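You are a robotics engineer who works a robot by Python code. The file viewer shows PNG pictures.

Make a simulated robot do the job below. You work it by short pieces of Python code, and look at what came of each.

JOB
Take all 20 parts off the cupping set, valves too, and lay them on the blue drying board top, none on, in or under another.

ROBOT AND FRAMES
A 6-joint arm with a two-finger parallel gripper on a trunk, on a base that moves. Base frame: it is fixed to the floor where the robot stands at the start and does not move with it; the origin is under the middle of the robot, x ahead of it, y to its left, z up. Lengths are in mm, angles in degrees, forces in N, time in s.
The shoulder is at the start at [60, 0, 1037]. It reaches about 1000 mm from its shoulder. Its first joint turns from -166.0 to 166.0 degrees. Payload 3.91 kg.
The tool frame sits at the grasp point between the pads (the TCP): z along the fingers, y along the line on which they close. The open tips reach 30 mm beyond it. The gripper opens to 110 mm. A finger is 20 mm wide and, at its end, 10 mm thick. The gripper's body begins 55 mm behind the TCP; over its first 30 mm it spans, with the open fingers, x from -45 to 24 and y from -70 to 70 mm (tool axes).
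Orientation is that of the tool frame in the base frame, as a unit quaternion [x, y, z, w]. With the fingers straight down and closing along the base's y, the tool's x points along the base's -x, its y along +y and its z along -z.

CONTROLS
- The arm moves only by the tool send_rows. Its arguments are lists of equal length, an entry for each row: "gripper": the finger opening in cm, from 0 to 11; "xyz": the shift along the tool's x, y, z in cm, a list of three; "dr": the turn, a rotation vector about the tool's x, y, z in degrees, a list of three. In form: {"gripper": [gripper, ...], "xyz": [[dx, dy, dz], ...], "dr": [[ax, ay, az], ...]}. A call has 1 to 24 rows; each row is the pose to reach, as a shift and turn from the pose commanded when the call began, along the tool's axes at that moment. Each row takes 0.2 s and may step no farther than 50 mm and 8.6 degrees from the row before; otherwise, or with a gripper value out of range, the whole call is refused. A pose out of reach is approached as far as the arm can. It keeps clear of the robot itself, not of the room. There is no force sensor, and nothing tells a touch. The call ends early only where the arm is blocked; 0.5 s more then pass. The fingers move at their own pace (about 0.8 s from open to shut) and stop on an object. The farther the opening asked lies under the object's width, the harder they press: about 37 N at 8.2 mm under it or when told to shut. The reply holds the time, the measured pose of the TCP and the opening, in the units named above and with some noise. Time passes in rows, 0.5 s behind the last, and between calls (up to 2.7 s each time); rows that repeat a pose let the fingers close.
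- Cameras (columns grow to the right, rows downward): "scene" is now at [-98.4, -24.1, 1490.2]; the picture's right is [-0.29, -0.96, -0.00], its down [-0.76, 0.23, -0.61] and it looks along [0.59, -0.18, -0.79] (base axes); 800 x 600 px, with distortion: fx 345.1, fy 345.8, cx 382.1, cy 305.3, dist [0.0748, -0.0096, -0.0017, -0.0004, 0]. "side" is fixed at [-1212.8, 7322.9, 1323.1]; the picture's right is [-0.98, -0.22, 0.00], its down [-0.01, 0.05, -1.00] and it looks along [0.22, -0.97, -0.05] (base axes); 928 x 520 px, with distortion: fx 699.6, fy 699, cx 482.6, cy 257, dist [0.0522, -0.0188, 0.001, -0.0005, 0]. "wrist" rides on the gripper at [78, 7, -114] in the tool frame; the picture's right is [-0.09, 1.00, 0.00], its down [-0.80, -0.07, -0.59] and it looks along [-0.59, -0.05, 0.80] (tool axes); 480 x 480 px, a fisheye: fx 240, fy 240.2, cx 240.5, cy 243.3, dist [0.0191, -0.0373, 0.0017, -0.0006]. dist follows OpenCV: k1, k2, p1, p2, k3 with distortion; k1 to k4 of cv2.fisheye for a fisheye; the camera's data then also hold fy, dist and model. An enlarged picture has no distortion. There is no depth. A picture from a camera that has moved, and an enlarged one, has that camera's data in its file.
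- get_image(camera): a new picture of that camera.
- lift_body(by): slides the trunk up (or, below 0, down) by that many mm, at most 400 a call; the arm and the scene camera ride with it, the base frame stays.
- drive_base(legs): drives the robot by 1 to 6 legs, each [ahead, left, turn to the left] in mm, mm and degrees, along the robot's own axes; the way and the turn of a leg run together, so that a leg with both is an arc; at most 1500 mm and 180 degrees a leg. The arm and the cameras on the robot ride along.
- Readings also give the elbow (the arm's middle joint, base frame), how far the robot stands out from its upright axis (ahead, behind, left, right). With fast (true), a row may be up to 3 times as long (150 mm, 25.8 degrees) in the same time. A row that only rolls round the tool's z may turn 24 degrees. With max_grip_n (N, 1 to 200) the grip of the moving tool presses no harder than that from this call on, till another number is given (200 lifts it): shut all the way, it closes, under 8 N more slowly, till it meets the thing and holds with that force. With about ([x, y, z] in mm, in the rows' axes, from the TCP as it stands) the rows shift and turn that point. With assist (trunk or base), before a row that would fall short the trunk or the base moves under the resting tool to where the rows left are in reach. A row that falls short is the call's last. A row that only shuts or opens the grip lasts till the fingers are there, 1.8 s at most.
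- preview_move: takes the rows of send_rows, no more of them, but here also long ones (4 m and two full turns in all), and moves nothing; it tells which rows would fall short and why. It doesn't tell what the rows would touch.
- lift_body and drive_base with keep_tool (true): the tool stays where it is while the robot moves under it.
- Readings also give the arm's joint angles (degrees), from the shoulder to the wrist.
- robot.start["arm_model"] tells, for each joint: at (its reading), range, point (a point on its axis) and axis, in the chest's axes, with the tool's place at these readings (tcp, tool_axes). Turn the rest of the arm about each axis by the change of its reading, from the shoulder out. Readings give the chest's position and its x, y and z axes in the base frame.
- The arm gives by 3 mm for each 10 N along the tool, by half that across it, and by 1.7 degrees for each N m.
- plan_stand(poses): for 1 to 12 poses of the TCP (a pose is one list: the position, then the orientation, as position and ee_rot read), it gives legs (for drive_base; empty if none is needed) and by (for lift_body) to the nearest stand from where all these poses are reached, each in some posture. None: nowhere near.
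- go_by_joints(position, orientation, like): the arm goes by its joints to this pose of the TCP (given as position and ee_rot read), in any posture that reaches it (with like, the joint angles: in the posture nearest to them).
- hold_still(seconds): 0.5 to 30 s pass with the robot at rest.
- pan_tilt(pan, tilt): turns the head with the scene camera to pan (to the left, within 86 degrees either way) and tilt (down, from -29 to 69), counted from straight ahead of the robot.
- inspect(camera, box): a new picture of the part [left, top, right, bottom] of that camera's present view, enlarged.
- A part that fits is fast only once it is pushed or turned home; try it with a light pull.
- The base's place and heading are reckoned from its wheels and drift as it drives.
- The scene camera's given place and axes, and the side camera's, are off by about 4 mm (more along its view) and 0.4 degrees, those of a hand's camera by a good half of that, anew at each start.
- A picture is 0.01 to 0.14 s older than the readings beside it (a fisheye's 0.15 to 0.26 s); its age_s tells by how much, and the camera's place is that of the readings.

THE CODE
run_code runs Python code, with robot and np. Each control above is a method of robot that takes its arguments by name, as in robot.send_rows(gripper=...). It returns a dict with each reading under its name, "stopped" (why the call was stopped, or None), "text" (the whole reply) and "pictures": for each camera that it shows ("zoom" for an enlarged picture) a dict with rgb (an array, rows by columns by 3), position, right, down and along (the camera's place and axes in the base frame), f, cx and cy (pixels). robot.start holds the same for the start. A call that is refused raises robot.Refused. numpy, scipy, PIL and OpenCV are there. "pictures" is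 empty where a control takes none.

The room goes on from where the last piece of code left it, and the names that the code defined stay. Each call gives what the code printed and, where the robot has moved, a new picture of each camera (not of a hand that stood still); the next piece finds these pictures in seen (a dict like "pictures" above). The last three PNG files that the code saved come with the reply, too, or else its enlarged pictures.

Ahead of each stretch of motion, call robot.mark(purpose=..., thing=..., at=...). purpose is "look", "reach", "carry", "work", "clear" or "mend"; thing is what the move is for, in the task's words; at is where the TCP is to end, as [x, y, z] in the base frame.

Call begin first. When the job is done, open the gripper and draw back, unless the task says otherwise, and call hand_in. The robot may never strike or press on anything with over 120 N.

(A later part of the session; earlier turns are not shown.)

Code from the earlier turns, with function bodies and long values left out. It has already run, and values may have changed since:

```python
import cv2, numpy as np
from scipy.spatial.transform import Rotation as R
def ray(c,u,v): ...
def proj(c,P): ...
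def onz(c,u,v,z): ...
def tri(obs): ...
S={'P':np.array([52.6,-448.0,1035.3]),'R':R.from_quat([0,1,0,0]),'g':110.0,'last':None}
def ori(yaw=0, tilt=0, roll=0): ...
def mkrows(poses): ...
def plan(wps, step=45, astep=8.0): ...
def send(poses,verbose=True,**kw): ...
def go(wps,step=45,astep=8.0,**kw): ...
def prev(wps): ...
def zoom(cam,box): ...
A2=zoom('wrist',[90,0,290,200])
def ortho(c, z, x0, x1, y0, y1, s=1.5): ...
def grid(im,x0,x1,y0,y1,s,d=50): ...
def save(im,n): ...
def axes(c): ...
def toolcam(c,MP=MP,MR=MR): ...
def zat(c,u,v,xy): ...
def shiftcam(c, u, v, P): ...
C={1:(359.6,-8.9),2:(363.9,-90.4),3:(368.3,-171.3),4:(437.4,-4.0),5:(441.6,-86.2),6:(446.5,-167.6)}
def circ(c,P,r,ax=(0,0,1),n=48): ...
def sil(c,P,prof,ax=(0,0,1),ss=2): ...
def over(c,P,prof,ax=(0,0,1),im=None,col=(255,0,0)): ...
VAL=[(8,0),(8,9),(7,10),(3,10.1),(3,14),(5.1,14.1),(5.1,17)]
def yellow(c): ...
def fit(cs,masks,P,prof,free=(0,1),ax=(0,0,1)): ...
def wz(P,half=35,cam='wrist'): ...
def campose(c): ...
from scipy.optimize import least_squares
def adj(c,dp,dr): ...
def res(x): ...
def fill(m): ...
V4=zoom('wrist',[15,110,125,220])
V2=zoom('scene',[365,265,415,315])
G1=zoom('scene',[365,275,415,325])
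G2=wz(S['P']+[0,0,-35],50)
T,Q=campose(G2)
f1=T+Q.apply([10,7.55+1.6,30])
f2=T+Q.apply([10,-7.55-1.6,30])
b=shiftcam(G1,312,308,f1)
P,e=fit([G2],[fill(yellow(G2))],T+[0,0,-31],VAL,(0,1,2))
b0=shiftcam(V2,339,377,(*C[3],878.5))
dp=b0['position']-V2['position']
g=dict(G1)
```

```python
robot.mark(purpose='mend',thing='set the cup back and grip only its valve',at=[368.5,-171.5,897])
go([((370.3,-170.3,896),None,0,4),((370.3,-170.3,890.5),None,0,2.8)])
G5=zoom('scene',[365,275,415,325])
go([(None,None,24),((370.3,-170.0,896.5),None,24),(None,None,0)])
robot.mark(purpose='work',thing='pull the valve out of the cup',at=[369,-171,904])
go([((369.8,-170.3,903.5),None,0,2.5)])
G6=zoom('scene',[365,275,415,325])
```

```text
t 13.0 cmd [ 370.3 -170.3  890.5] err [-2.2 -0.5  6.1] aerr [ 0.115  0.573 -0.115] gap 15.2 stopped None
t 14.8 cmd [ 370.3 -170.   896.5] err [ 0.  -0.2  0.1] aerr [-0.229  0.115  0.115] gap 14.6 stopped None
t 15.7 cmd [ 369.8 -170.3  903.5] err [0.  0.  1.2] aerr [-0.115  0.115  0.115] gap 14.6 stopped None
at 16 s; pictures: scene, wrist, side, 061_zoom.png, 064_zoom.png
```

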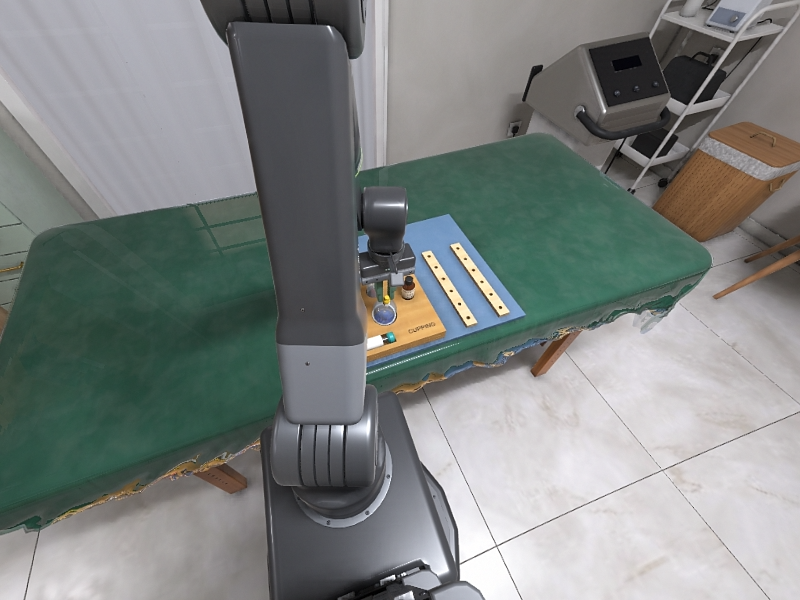

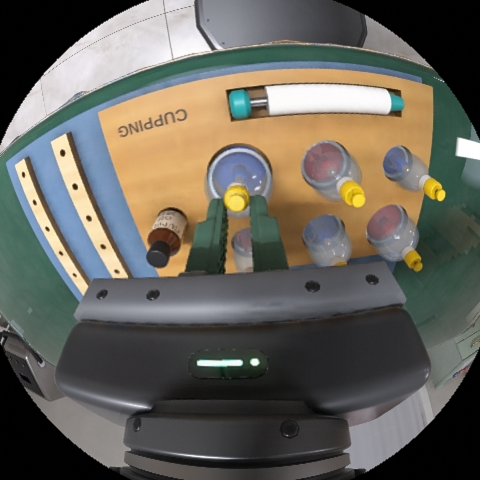

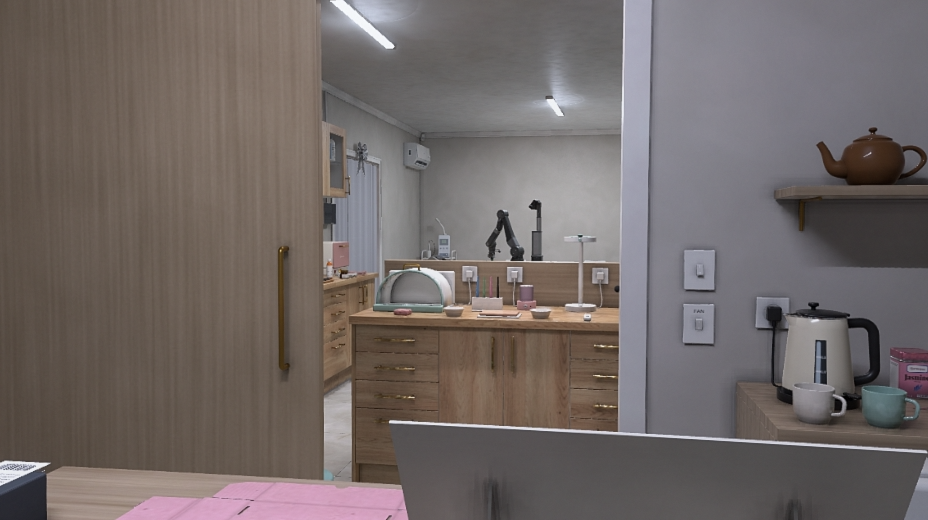

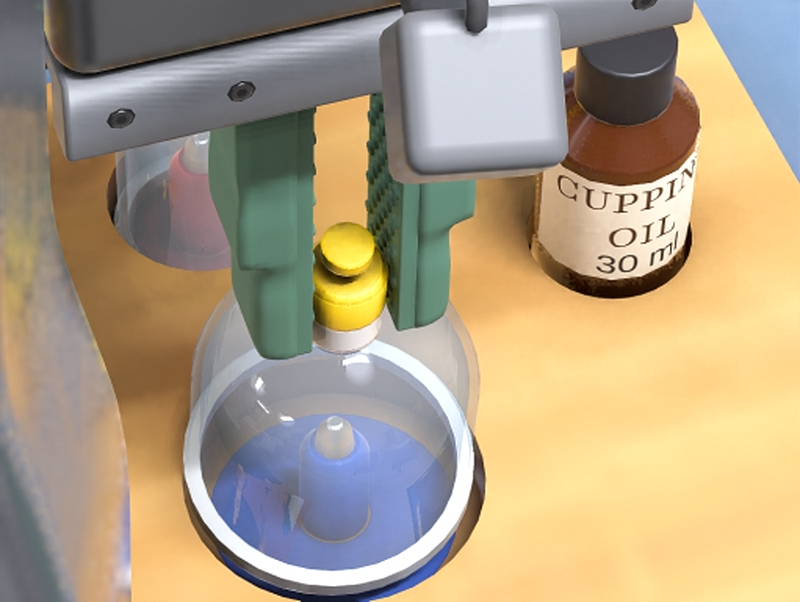

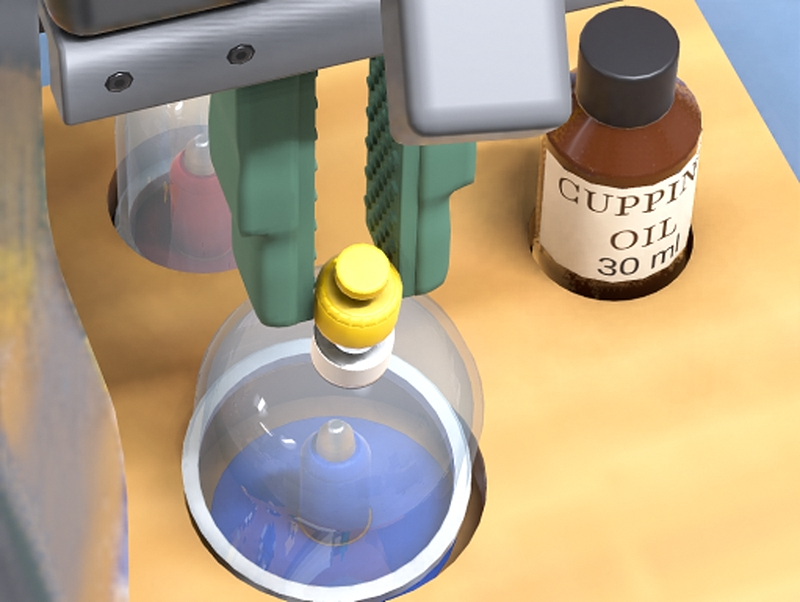

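```python
G7=zoom('scene',[378,290,394,306])
G8=zoom('wrist',[205,150,275,220])
G9=zoom('scene',[365,285,410,332])
```

```text
at 16 s; pictures: 066_zoom.png, 067_zoom.png, 068_zoom.png
```

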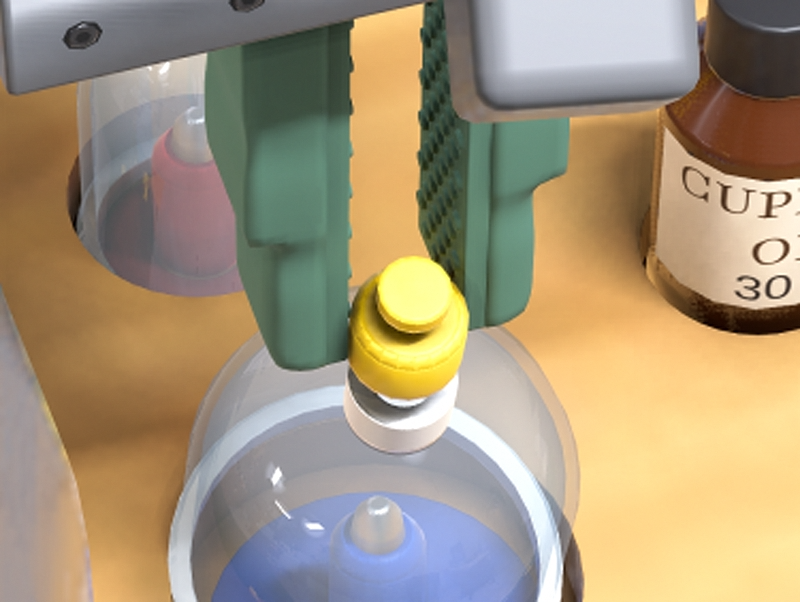

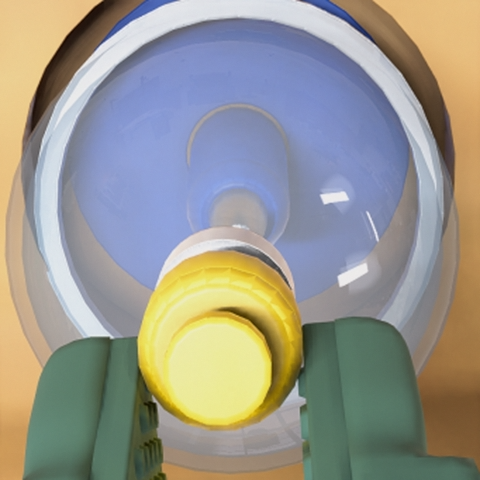

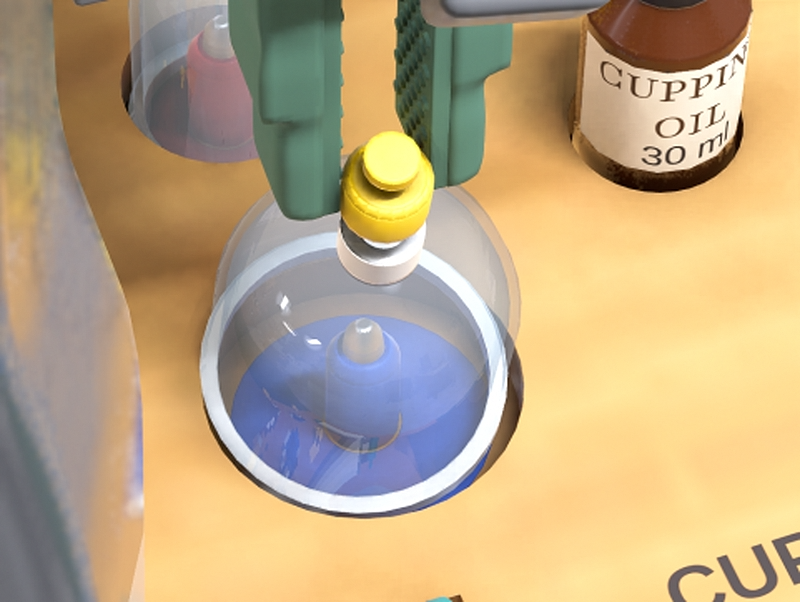

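```python
robot.mark(purpose='mend',thing='let the valve back into its cup to grip it well',at=[370,-170.3,898])
go([((370.3,-170.2,897.3),None,0,2.2),(None,None,32),(None,None,32)])
H1=zoom('scene',[365,285,410,332])
H2=zoom('wrist',[200,135,280,215])
H3=zoom('scene',[378,290,394,306])
```

```text
t 17.0 cmd [ 370.3 -170.2  897.3] err [-0.5  0.9  1.5] aerr [-0.115  0.115  0.115] gap 31.6 stopped None
at 17 s; pictures: scene, wrist, side, 070_zoom.png, 071_zoom.png, 072_zoom.png
```

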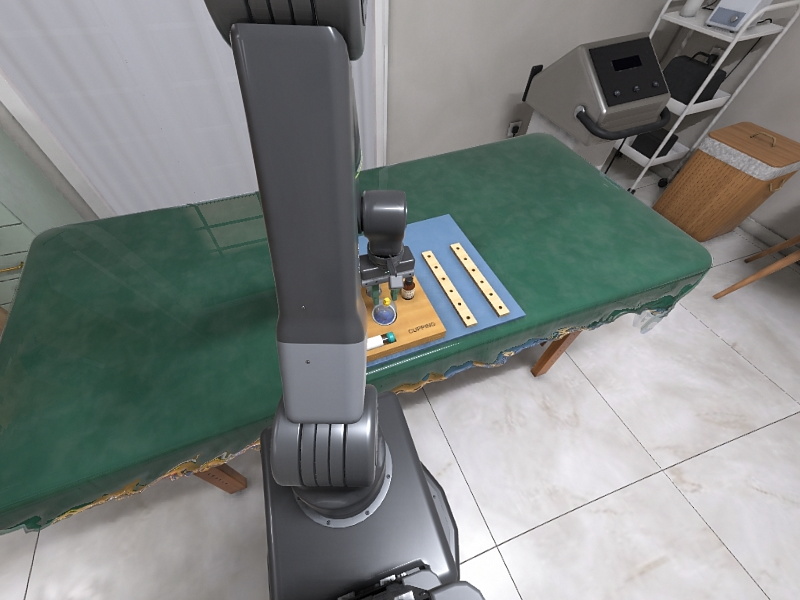

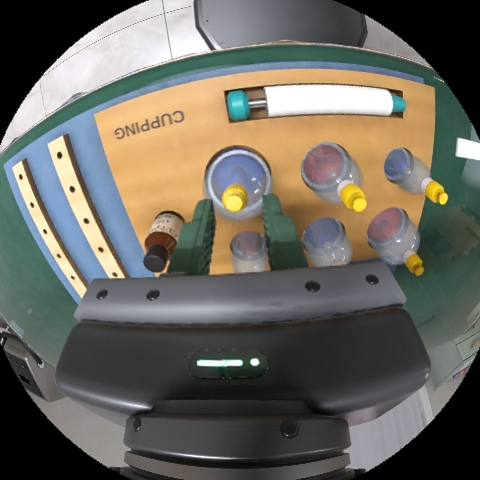

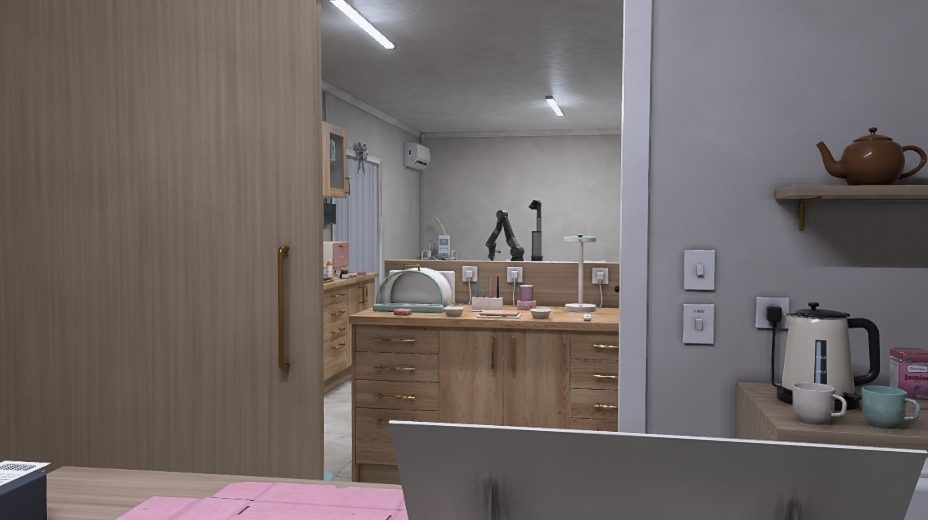

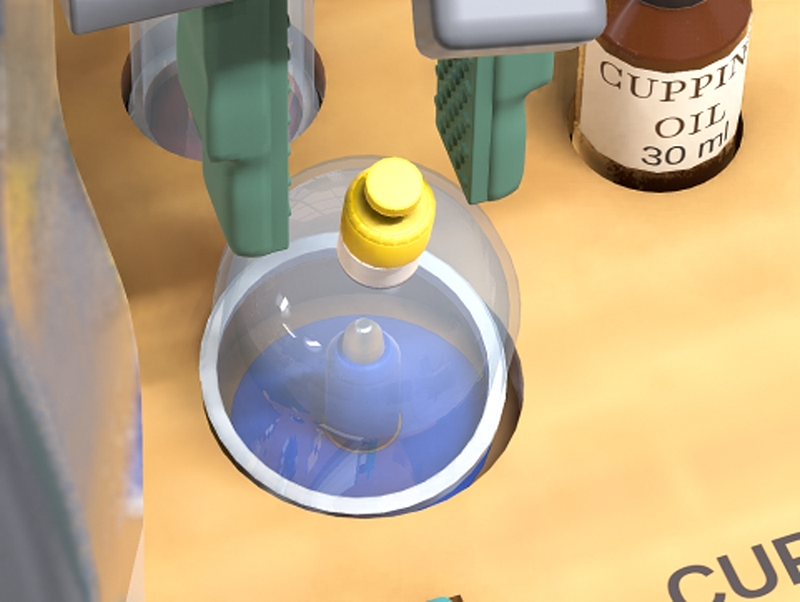

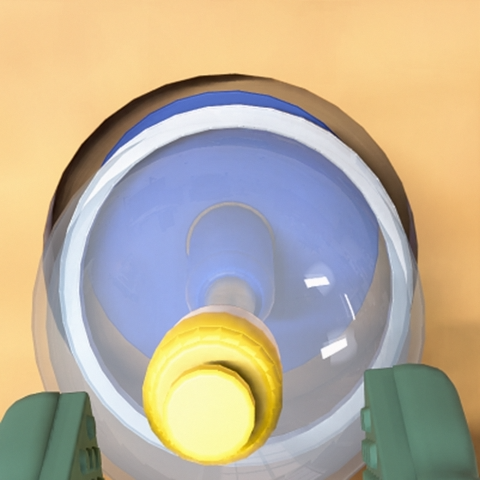

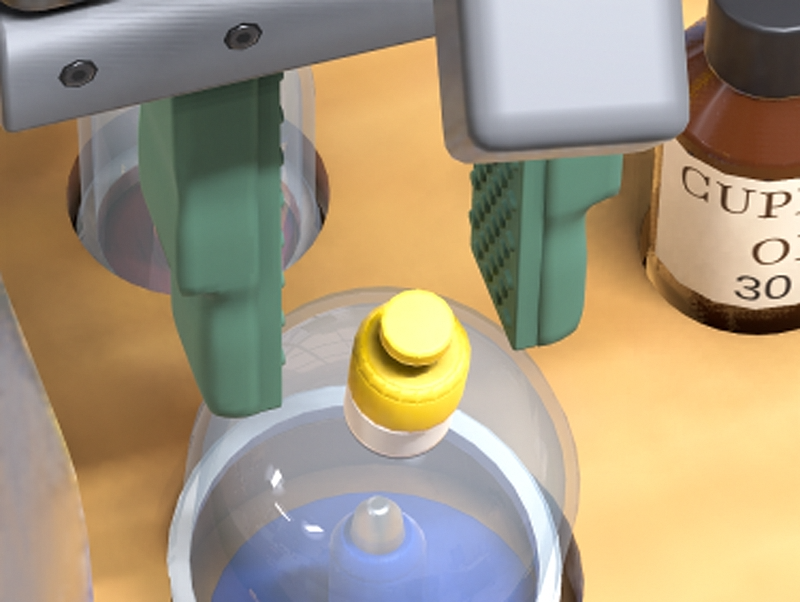

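```python
def sc(c,dp=dp):
    g=dict(c);g['position']=c['position']+dp;return g
h1,h3=sc(H1),sc(H3)
print('check magnet',zat(h1,362,326,C[3]))
def cupres(x):
    ax=np.array([x[2],x[3],1.]);ax/=np.linalg.norm(ax);s=np.hypot(*ax[:2])
    B=np.array([x[0],x[1],795+29*s]);K=B+83.5*ax
    out=list((proj(H2,K)[0]-[210,413])/2)+list((proj(h3,K)[0]-[417,324])/3)
    for c,ex in ((h1,(200,507,231,514)),(H2,(61,412,105,None))):
        p=np.vstack([circ(c,B+ax*z,x[4],ax,200) for z in (0,3.5)])
        for a,b in zip((p[:,0].min(),p[:,0].max(),p[:,1].min(),p[:,1].max()),ex):
            if b is not None: out.append((a-b)/3)
    return np.array(out)
o=least_squares(cupres,[370,-170,-.2,0,29]);x=o.x;print(x,o.fun)
ax3=np.array([x[2],x[3],1.]);ax3/=np.linalg.norm(ax3);B3c=np.array([x[0],x[1],795+29*np.hypot(*ax3[:2])])
print(B3c,ax3,np.degrees(np.arccos(ax3[2])),'cap bottom',B3c+66.5*ax3)
print(fit([H2,h3],[fill(yellow(H2)),fill(yellow(h3))],B3c+66.5*ax3,VAL,(0,1,2),ax3))
save(over(H2,B3c+66.5*ax3,VAL+[(29,-66.5)],ax3),'o.png')
```

```text
check magnet [ 368.508 -170.641  825.177]
[ 374.072 -171.154   -0.235   -0.014   29.176] [0.425 0.248 0.882 0.265 0.954 0.706 0.007 1.544 0.415 0.792 1.274]
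[ 374.072 -171.154  801.65 ] [-0.229 -0.014  0.973] 13.255891194681103 cap bottom [ 358.851 -172.066  866.378]
(array([ 359.117, -172.443,  866.457]), np.float64(0.15101011630799038))
at 17 s; pictures: o.png
```

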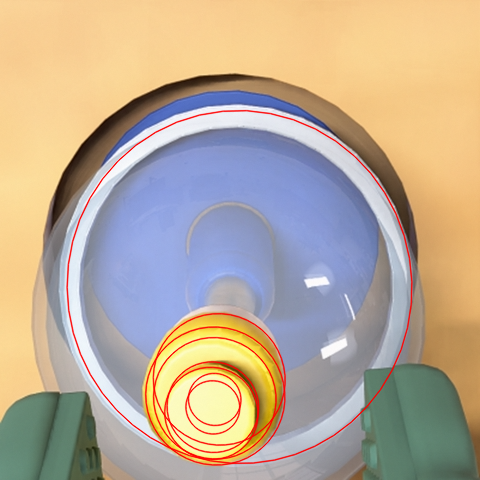

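```python
Q=ori(0,-13);cb=np.array([359,-171.3,866.4]);G=cb+33.3*ax3+[0.8,0,-1]
robot.mark(purpose='reach',thing='valve of the near right cup',at=list(map(float,G)))
go([(G,Q,32,7),(None,None,0)],astep=5)
robot.mark(purpose='work',thing='pull the valve out of the cup',at=list(map(float,G+26*ax3)))
go([(G+12*ax3,Q,0,4),(G+26*ax3,Q,0,7),(None,None,0)])
H4=zoom('scene',[365,272,410,320]);H5=zoom('wrist',[212,175,262,225]);H6=zoom('scene',[380,284,392,298])
```

```text
t 19.6 cmd [ 352.178 -171.757  897.813] err [-1.278  0.957 -0.313] aerr [-0.127  0.143  0.101] gap 15.0 stopped None
t 21.0 cmd [ 346.227 -172.113  923.12 ] err [-1.327 -0.287 -0.02 ] aerr [-0.114  0.143 -0.013] gap 15.0 stopped None
at 21 s; pictures: scene, wrist, side, 076_zoom.png, 077_zoom.png, 078_zoom.png
```

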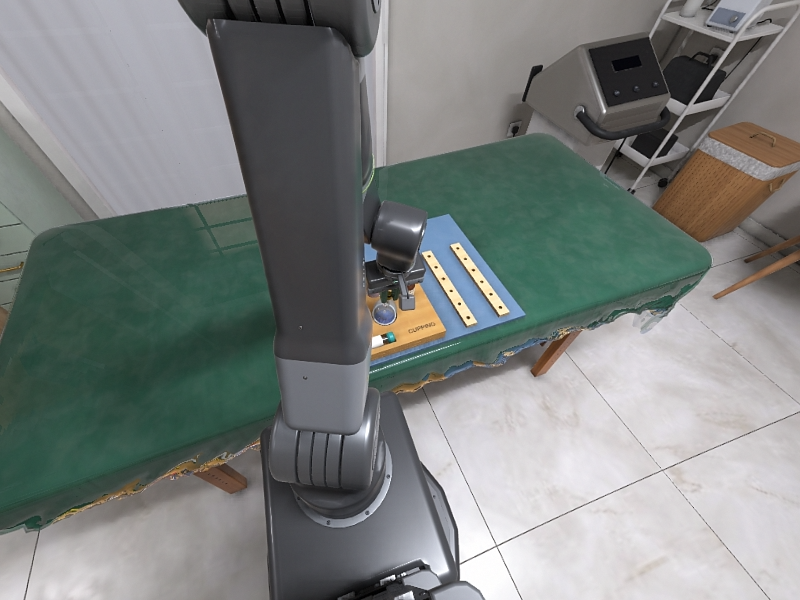

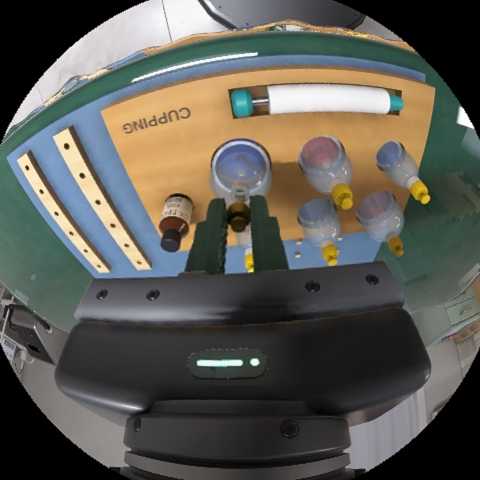

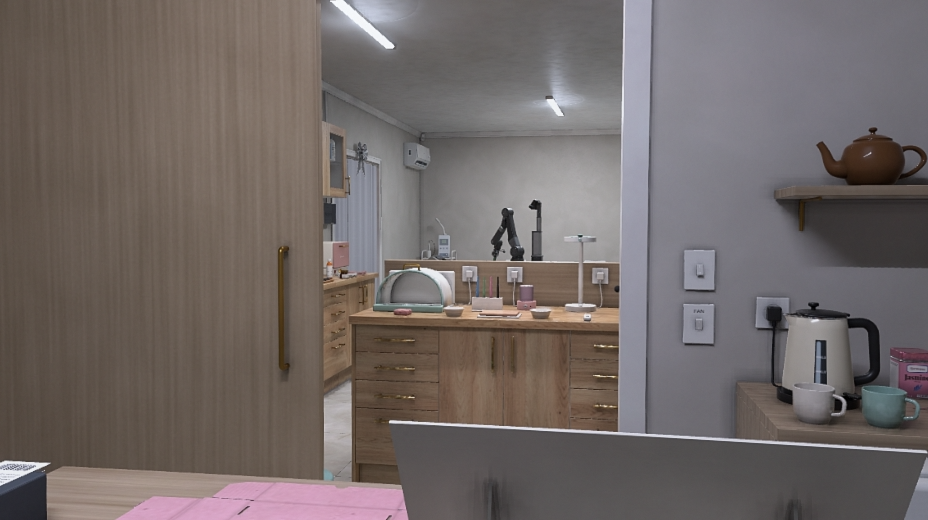

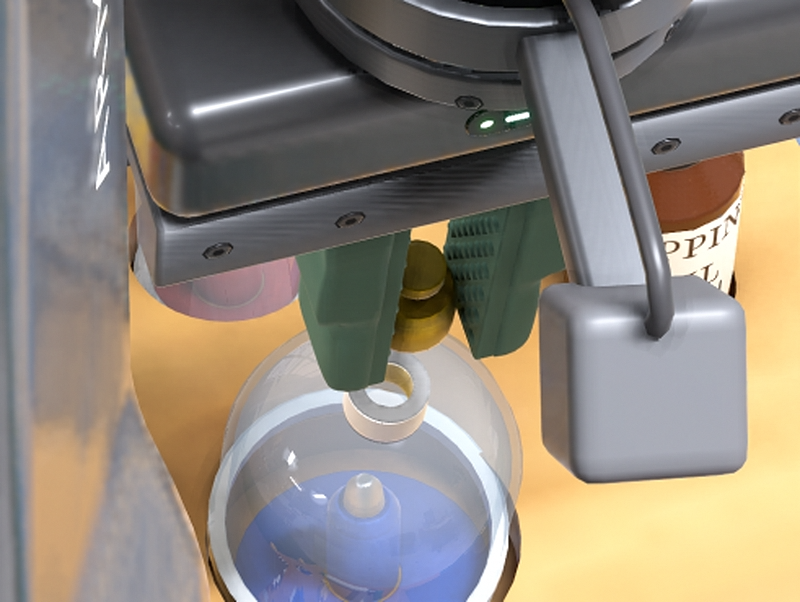

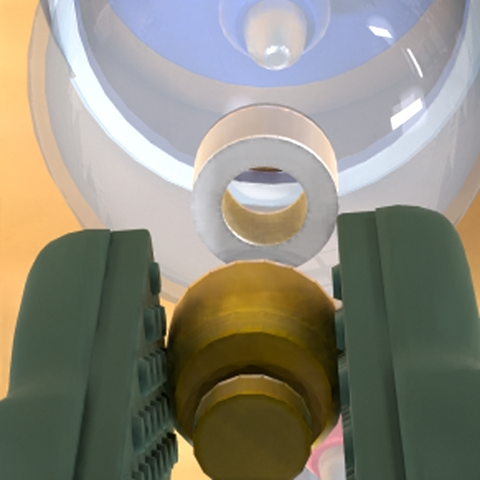

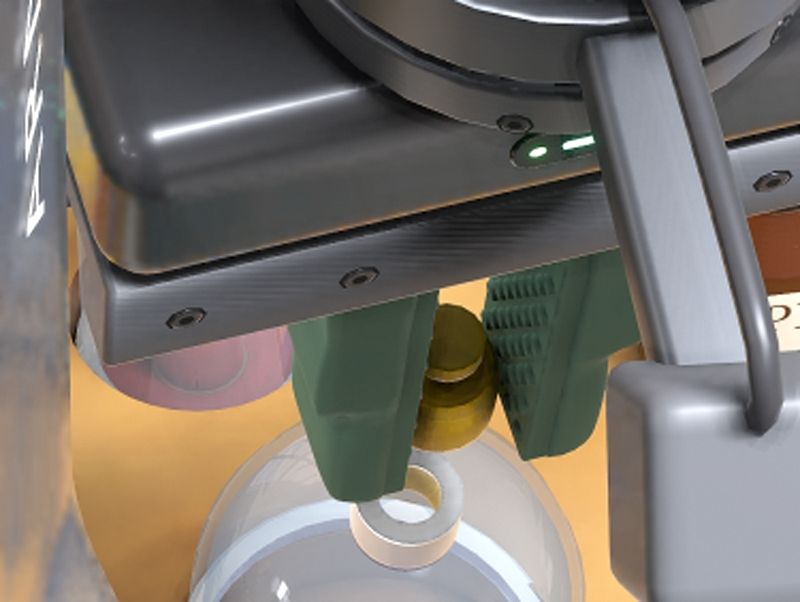

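```python
def smooth(pts,Q1=None,g=None,v=46,v0=12,v1=6,acc=14,blend=40,gat=0.0,rspan=(0.0,1.0),astep=7.5):
    # flowing path from the commanded pose through pts; speeds in mm per row
    P=[S['P']]+[np.array(p,float) for p in pts];path=[P[0]]
    for i in range(1,len(P)-1):
        a,b,c=P[i-1],P[i],P[i+1];la,lc=np.linalg.norm(a-b),np.linalg.norm(c-b)
        p0=b+(a-b)/la*min(blend,la*.5);p1=b+(c-b)/lc*min(blend,lc*.5)
        path+=[(1-t)**2*p0+2*t*(1-t)*b+t*t*p1 for t in np.linspace(0,1,12)]
    path.append(P[-1]);path=np.array(path)
    s=np.r_[0,np.cumsum(np.linalg.norm(np.diff(path,axis=0),axis=1)+1e-9)];L=s[-1]
    Q0=S['R'];Q1=Q0 if Q1 is None else Q1;dv=(Q0.inv()*Q1).as_rotvec(degrees=True);A=np.linalg.norm(dv)
    ss=np.linspace(0,L,400);vv=np.minimum(v,np.minimum(np.sqrt(v0**2+2*acc*ss),np.sqrt(v1**2+2*acc*(L-ss))))
    if A>1e-6:
        inr=(ss>=rspan[0]*L)&(ss<=rspan[1]*L);vv=np.where(inr,np.minimum(vv,astep/A*(rspan[1]-rspan[0])*L),vv)
    t=np.r_[0,np.cumsum(np.diff(ss)/((vv[1:]+vv[:-1])/2))];n=max(1,int(np.ceil(t[-1])))
    out=[]
    for k in range(1,n+1):
        si=np.interp(t[-1]*k/n,t,ss);p=np.array([np.interp(si,s,path[:,j]) for j in range(3)])
        f=np.clip((si/L-rspan[0])/(rspan[1]-rspan[0]),0,1)
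        out.append((p,Q0*R.from_rotvec(dv*f,degrees=True),S['g'] if g is None or si/L<gat else g))
    return out
def settle(ps,n=1): return ps+[ps[-1]]*n
def lane(x): return -415.7+0.052*(x-315)
robot.mark(purpose='carry',thing='valve',at=[540,lane(540),819])
send(settle(smooth([(345,-215,940),(420,-340,930),(540,lane(540),885),(540,lane(540),850)],ori(0,0),rspan=(0,.7))))
I1=wz(S['P']+[0,0,-33],6,'scene');I2=zoom('wrist',[170,100,310,240])
```

```text
t 23.6 cmd [ 540. -404.  850.] err [-0.2  0.2 -1.3] aerr [0.    0.115 0.229] gap 15.0 stopped None
at 24 s; pictures: scene, wrist, side, 082_zoom.png, 083_zoom.png
```

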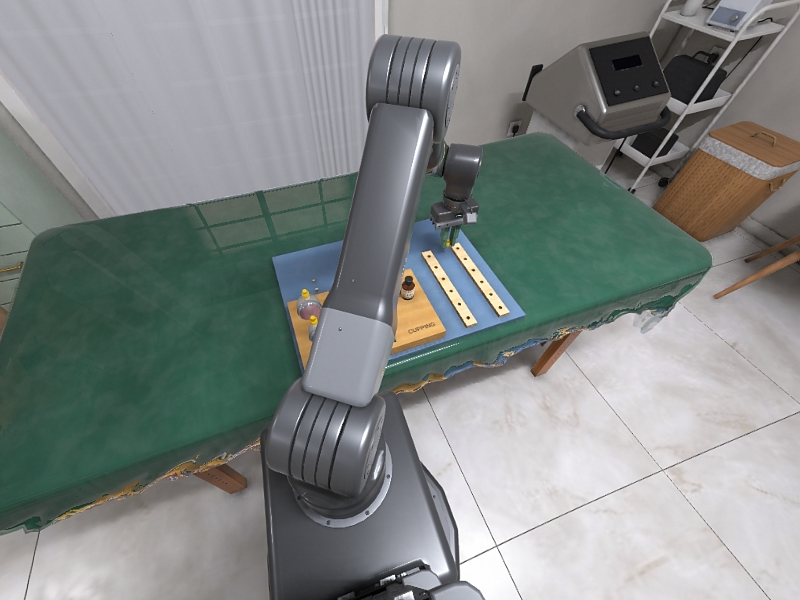

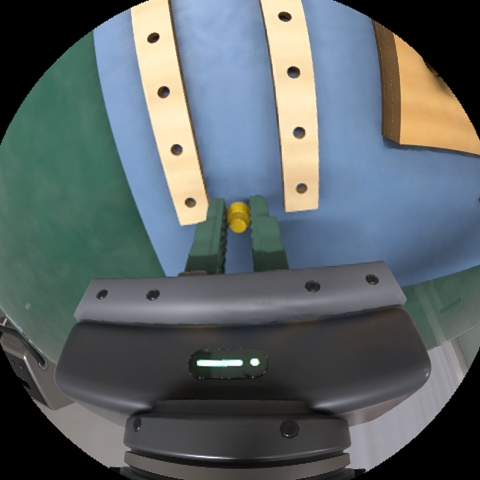

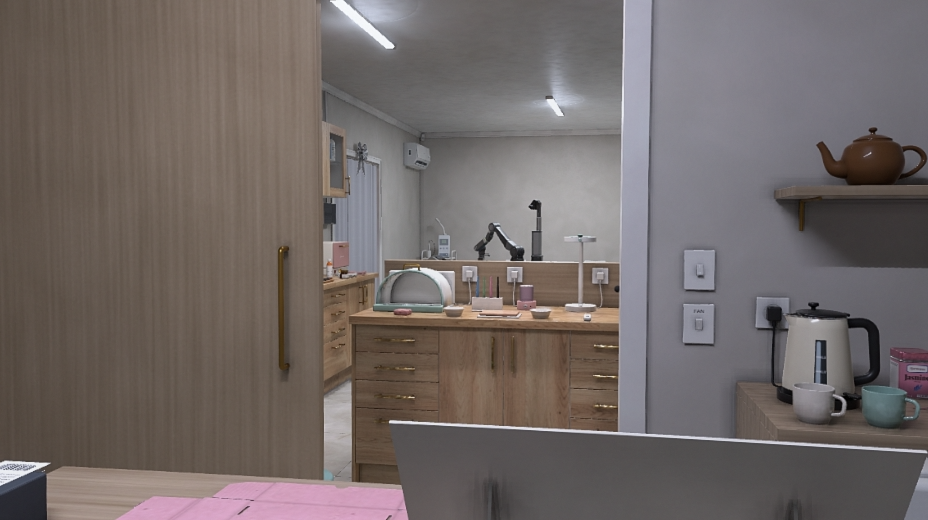

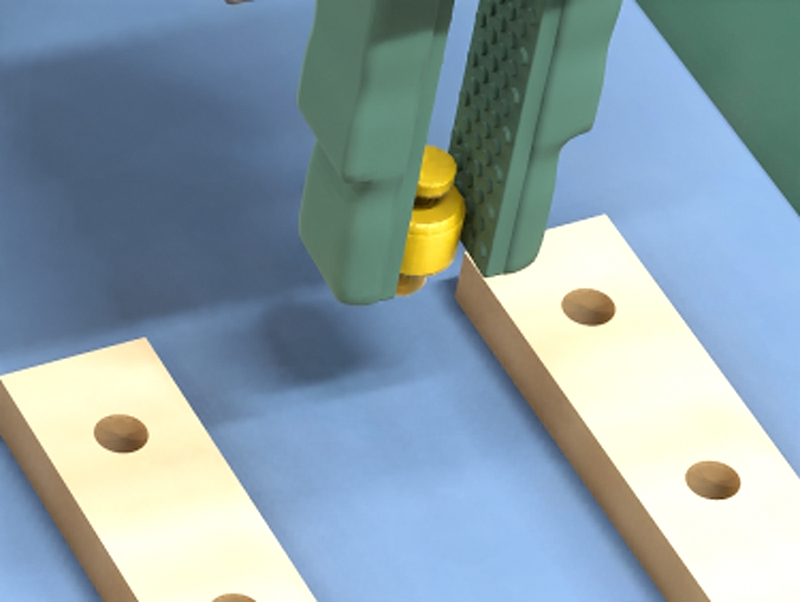

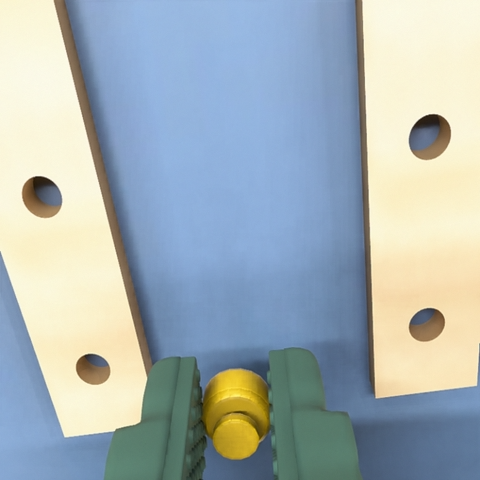

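```python
I0=robot.get_image(camera='wrist')['pictures']['wrist']
for z in (786,789,792):
    p=[onz(I2,*uv,z) for uv in [(429.5,136),(427,324.5),(42,196),(93,369)]]
    print(z,p,np.linalg.norm(p[0]-p[1]),np.linalg.norm(p[2]-p[3]),np.linalg.norm(p[0]-p[2]),np.linalg.norm(p[1]-p[3]))
for a,b in [((429.5,136),(402,328.5)),((427,324.5),(406,354)),((42,196),(352,336.5)),((93,369),(360,361))]:
    print(tri([(I2,*a),(A2,*b)]))
print(tri([(I0,284,17),(V4,343.5,470),(A2,391,265)]))
# strip thickness from head view: far-left corner of the right strip
Pc=onz(I2,66,437,789);Pd=onz(I2,376,397,789);Pe=onz(I2,478,386,789)
i1=shiftcam(I1,605,214,Pc);print(Pc,Pd,proj(i1,Pd),i1['position']-I1['position'])
Pt=onz(i1,464,250,789);print(Pt,zat(i1,456,298,Pt[:2]))
T,Q=campose(I2)
f1=T+Q.apply([10,9.1-1.2,30]);f2=T+Q.apply([10,-9.1-1.2,30])
i2=shiftcam(I1,486,276,f2);print(proj(i2,f1),i2['position']-I1['position'])
P,e=tri([(i2,429,165),(I2,235.5,439)]);print('knob',P,e,Q.inv().apply(P-T))
VAL2=[(3.5,-8),(3.5,-.1)]+VAL
save(over(i2,P-[0,0,17],VAL2),'o.png')
```

```text
786 [array([ 495.159, -357.52 ,  786.   ]), array([ 541.24 , -354.816,  786.   ]), array([ 500.39 , -449.345,  786.   ]), array([ 546.578, -446.798,  786.   ])] 46.16084397773214 46.258230410930686 91.97358319748987 92.13662257766399
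789 [array([ 494.598, -358.203,  789.   ]), array([ 539.897, -355.546,  789.   ]), array([ 499.74, -448.47,  789.  ]), array([ 545.145, -445.967,  789.   ])] 45.3775717382909 45.473305686763254 90.41294547355056 90.57321834840502
792 [array([ 494.037, -358.887,  792.   ]), array([ 538.554, -356.275,  792.   ]), array([ 499.091, -447.595,  792.   ]), array([ 543.711, -445.135,  792.   ])] 44.59429949884982 44.68838096259593 88.85230774961127 89.00981411914606
(array([ 492.955, -359.319,  793.233]), [0.84, 0.84])
(array([ 536.826, -357.136,  795.623]), [0.1, 0.1])
(array([ 492.828, -441.263,  816.592]), [1.26, 1.26])
(array([ 541.107, -444.22 ,  798.278]), [0.84, 0.84])
(array([ 403.737, -365.065,  788.994]), [1.83, 1.31, 0.54])
[ 566.119 -458.493  789.   ] [ 560.493 -368.315  789.   ] [[146.958 337.05 ]] [-5.816  2.074 -6.895]
[ 564.821 -430.547  789.   ] [ 564.649 -430.827  777.542]
[[386.712 297.911]] [-5.818  1.294 -6.284]
knob [ 540.517 -406.083  837.141] [0.33, 0.33] [-0.633 -1.269 11.532]
at 24 s; pictures: o.png
```

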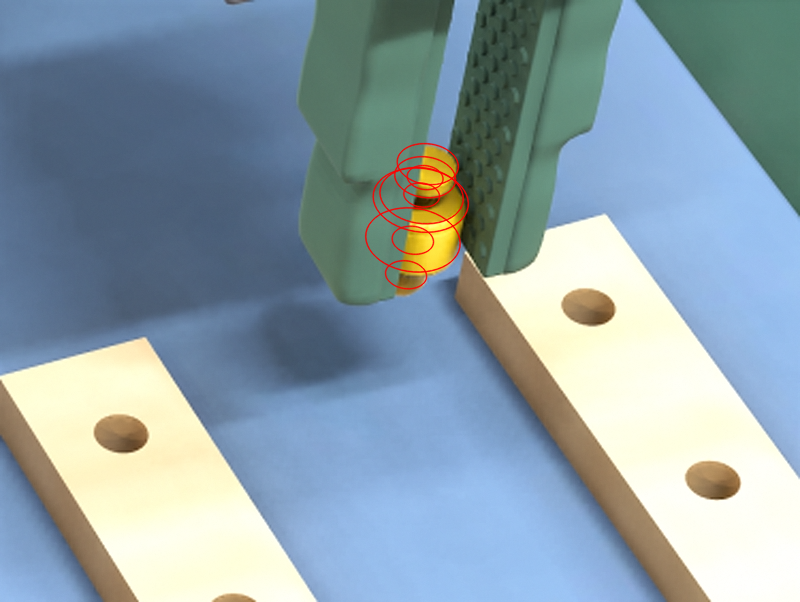

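```python
t=toolcam(I2);print([onz(t,235.5,439,z) for z in (12,14,16.3)],onz(toolcam(G2),228,321,14.5))
x=540;y=lane(x)
send(smooth([(x,y,821)],v0=10,v1=3,acc=5))
J1=zoom('scene',[440,250,452,262])
for z in (819,817,815):
    r=go([((x,y,z),None,0)])
    if r['position'][2]-z>0.9: break
J2=zoom('scene',[440,250,452,262])
```

```text
[array([-1.254, -1.145, 12.   ]), array([-2.512, -1.274, 14.   ]), array([-3.959, -1.423, 16.3  ])] [-0.297 -1.074 14.5  ]
t 25.5 cmd [ 540. -404.  821.] err [-1.8 -0.3  0.8] aerr [0.    0.115 0.229] gap 15.0 stopped None
t 26.2 cmd [ 540. -404.  819.] err [ 0.1 -0.3  0. ] aerr [0.    0.115 0.229] gap 15.0 stopped None
t 26.6 cmd [ 540. -404.  817.] err [-0.3 -0.7  1.9] aerr [0.    0.115 0.229] gap 15.0 stopped None
at 27 s; pictures: scene, wrist, side, 087_zoom.png, 090_zoom.png
```

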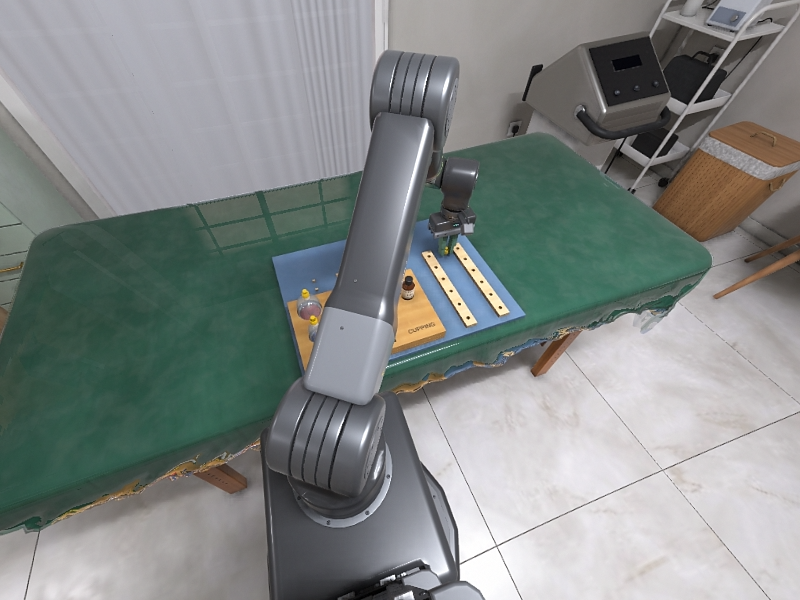

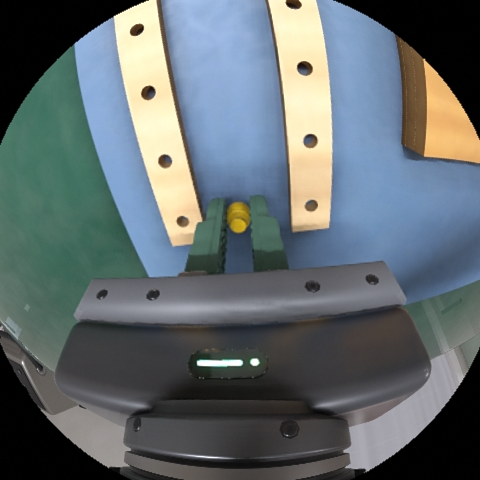

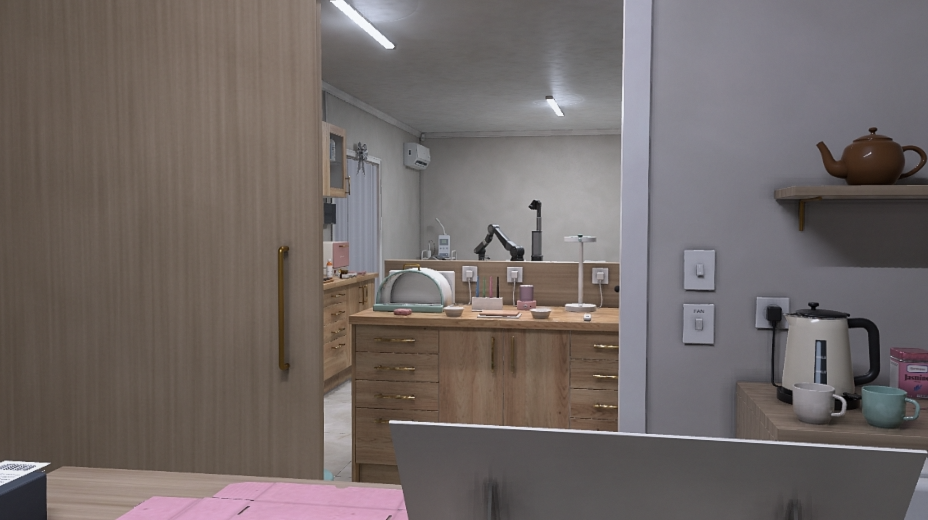

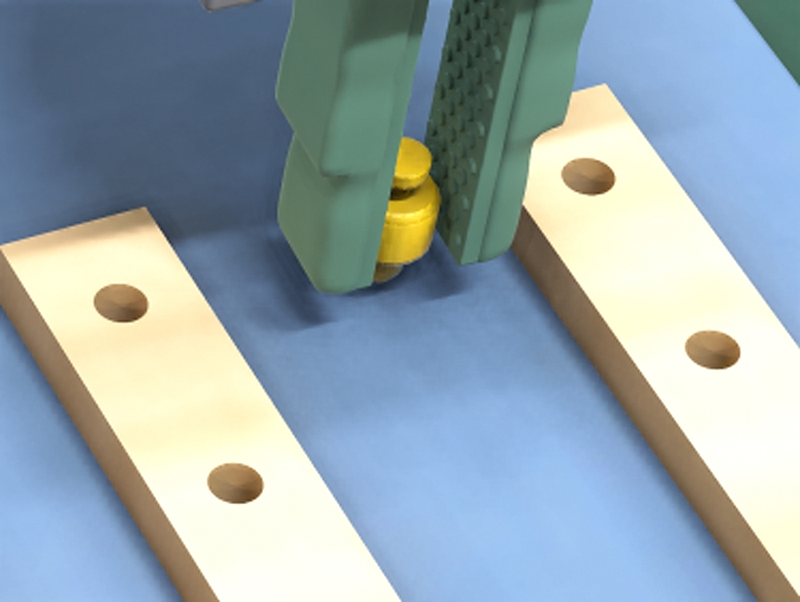

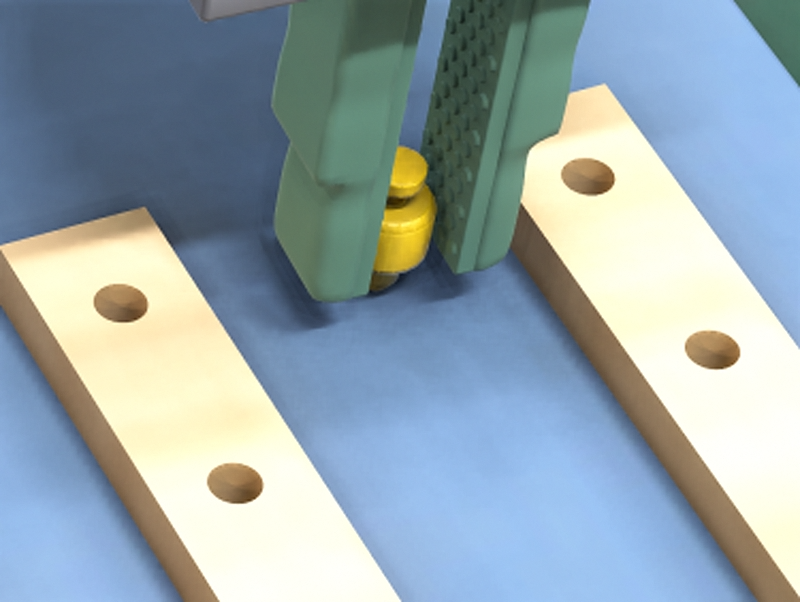

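```python
r=go([((x,y,815.5),None,0)])
if r['position'][2]>817.8:
    robot.mark(purpose='clear',thing='valve',at=[x,y,850])
    go([((x,y,817.5),None,0),(None,None,27),(None,None,27)])
J3=zoom('scene',[440,250,452,262]);J4=zoom('wrist',[200,165,280,245])
```

```text
t 27.1 cmd [ 540.  -404.   815.5] err [-0.3 -0.7  3.4] aerr [-0.115  0.     0.229] gap 15.0 stopped None
t 28.0 cmd [ 540.  -404.   817.5] err [ 0.7  0.  -1.4] aerr [0.    0.115 0.229] gap 26.7 stopped None
at 28 s; pictures: scene, wrist, side, 094_zoom.png, 095_zoom.png
```

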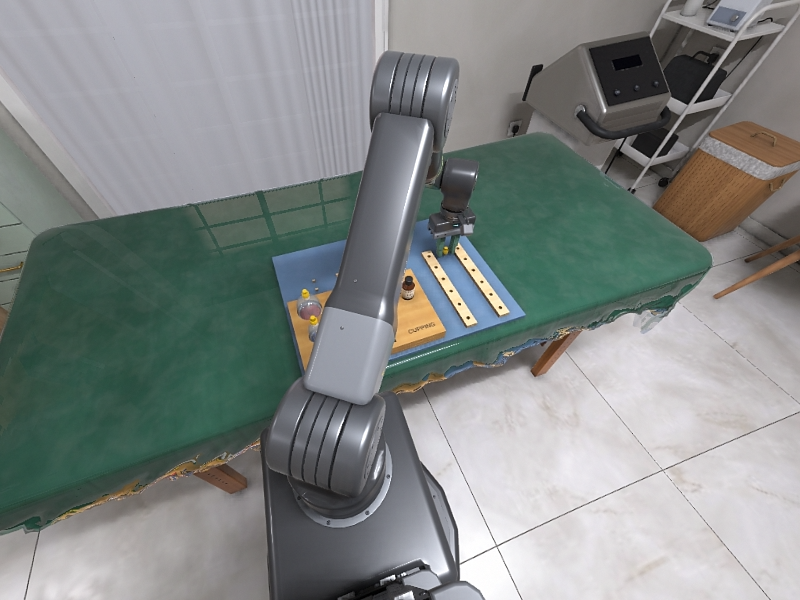

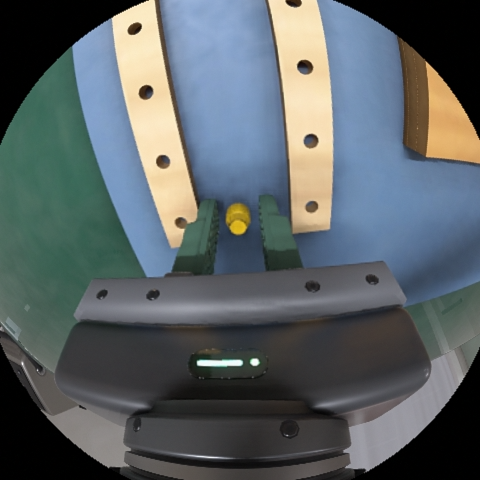

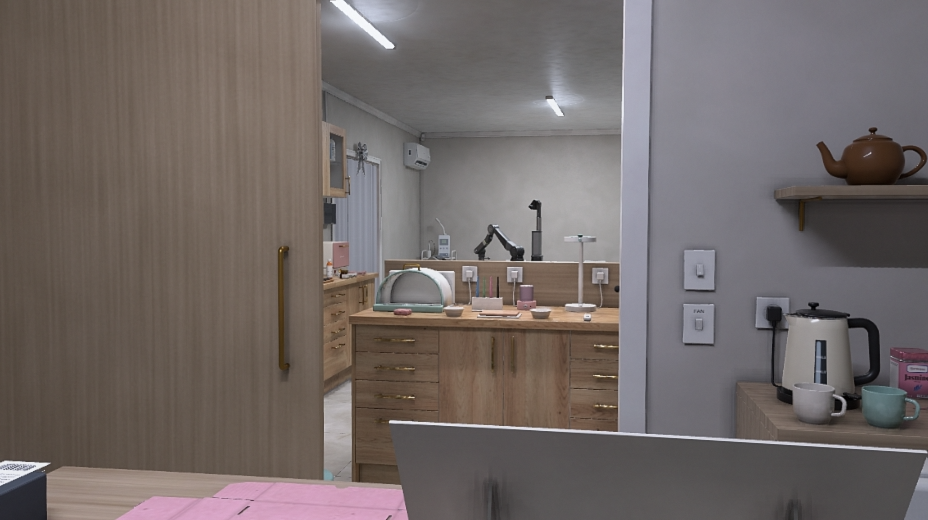

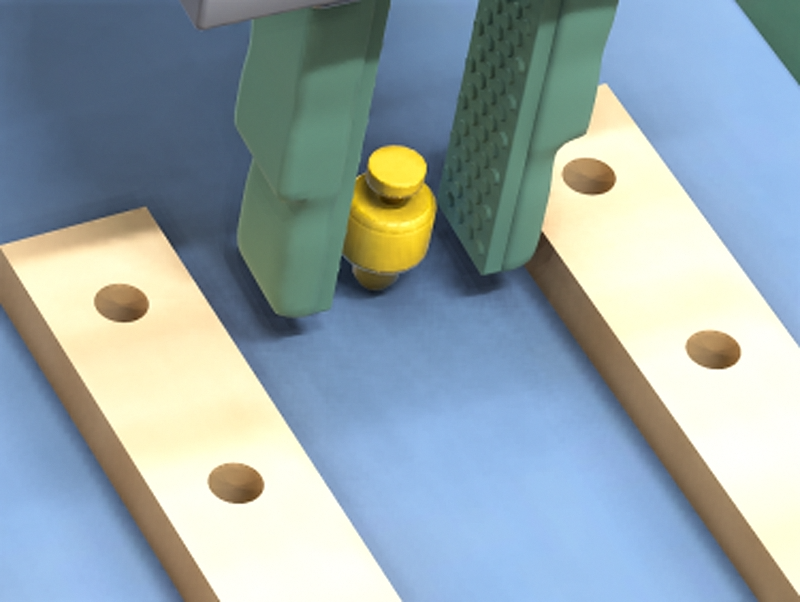

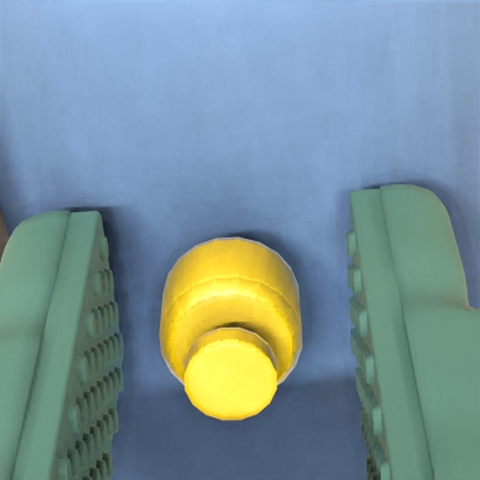

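```python
C={1:(359.2,-7.6),2:(363.6,-89.8),3:(368.4,-171.3),4:(437.4,-3.3),5:(441.6,-85.9),6:(446.3,-167.7)}
BIAS=np.array([-1.0,-0.3,0.5]);YO=1.2
def reach_valve(k,look=True):
    cx,cy=C[k];G=np.array([cx,cy+YO,896.0])-BIAS;p=S['P']
    robot.mark(purpose='reach',thing='valve of cup %d'%k,at=[cx,cy,896.])
    mid=np.array([p[0]*.75+cx*.25,p[1]*.75+cy*.25,935])
    send(settle(smooth([(p[0],p[1],885),mid,(G[0],G[1],935),G],ori(0,0),g=32,gat=.15,blend=30,v1=5,acc=13)))
    c=zoom('wrist',[200,165,280,245]);T,Q=campose(c)
    P,e=fit([c],[fill(yellow(c))],(cx,cy,861.7),VAL)
    d=P[:2]+[0,YO]-T[:2];print('valve',P,'fit',round(e,3),'tcp',T,'off',d)
    return c,P,np.r_[d,896-T[2]]
c,P,d=reach_valve(6)
save(over(c,P,VAL),'o.png')
```

```text
t 30.6 cmd [ 447.3 -166.2  895.5] err [0.  1.4 0.4] aerr [0.    0.229 0.229] gap 31.7 stopped None
valve [ 443.798 -167.219  861.7  ] fit 0.111 tcp [ 447.477 -166.155  893.468] off [-3.678  0.136]
at 31 s; pictures: scene, wrist, side, o.png
```

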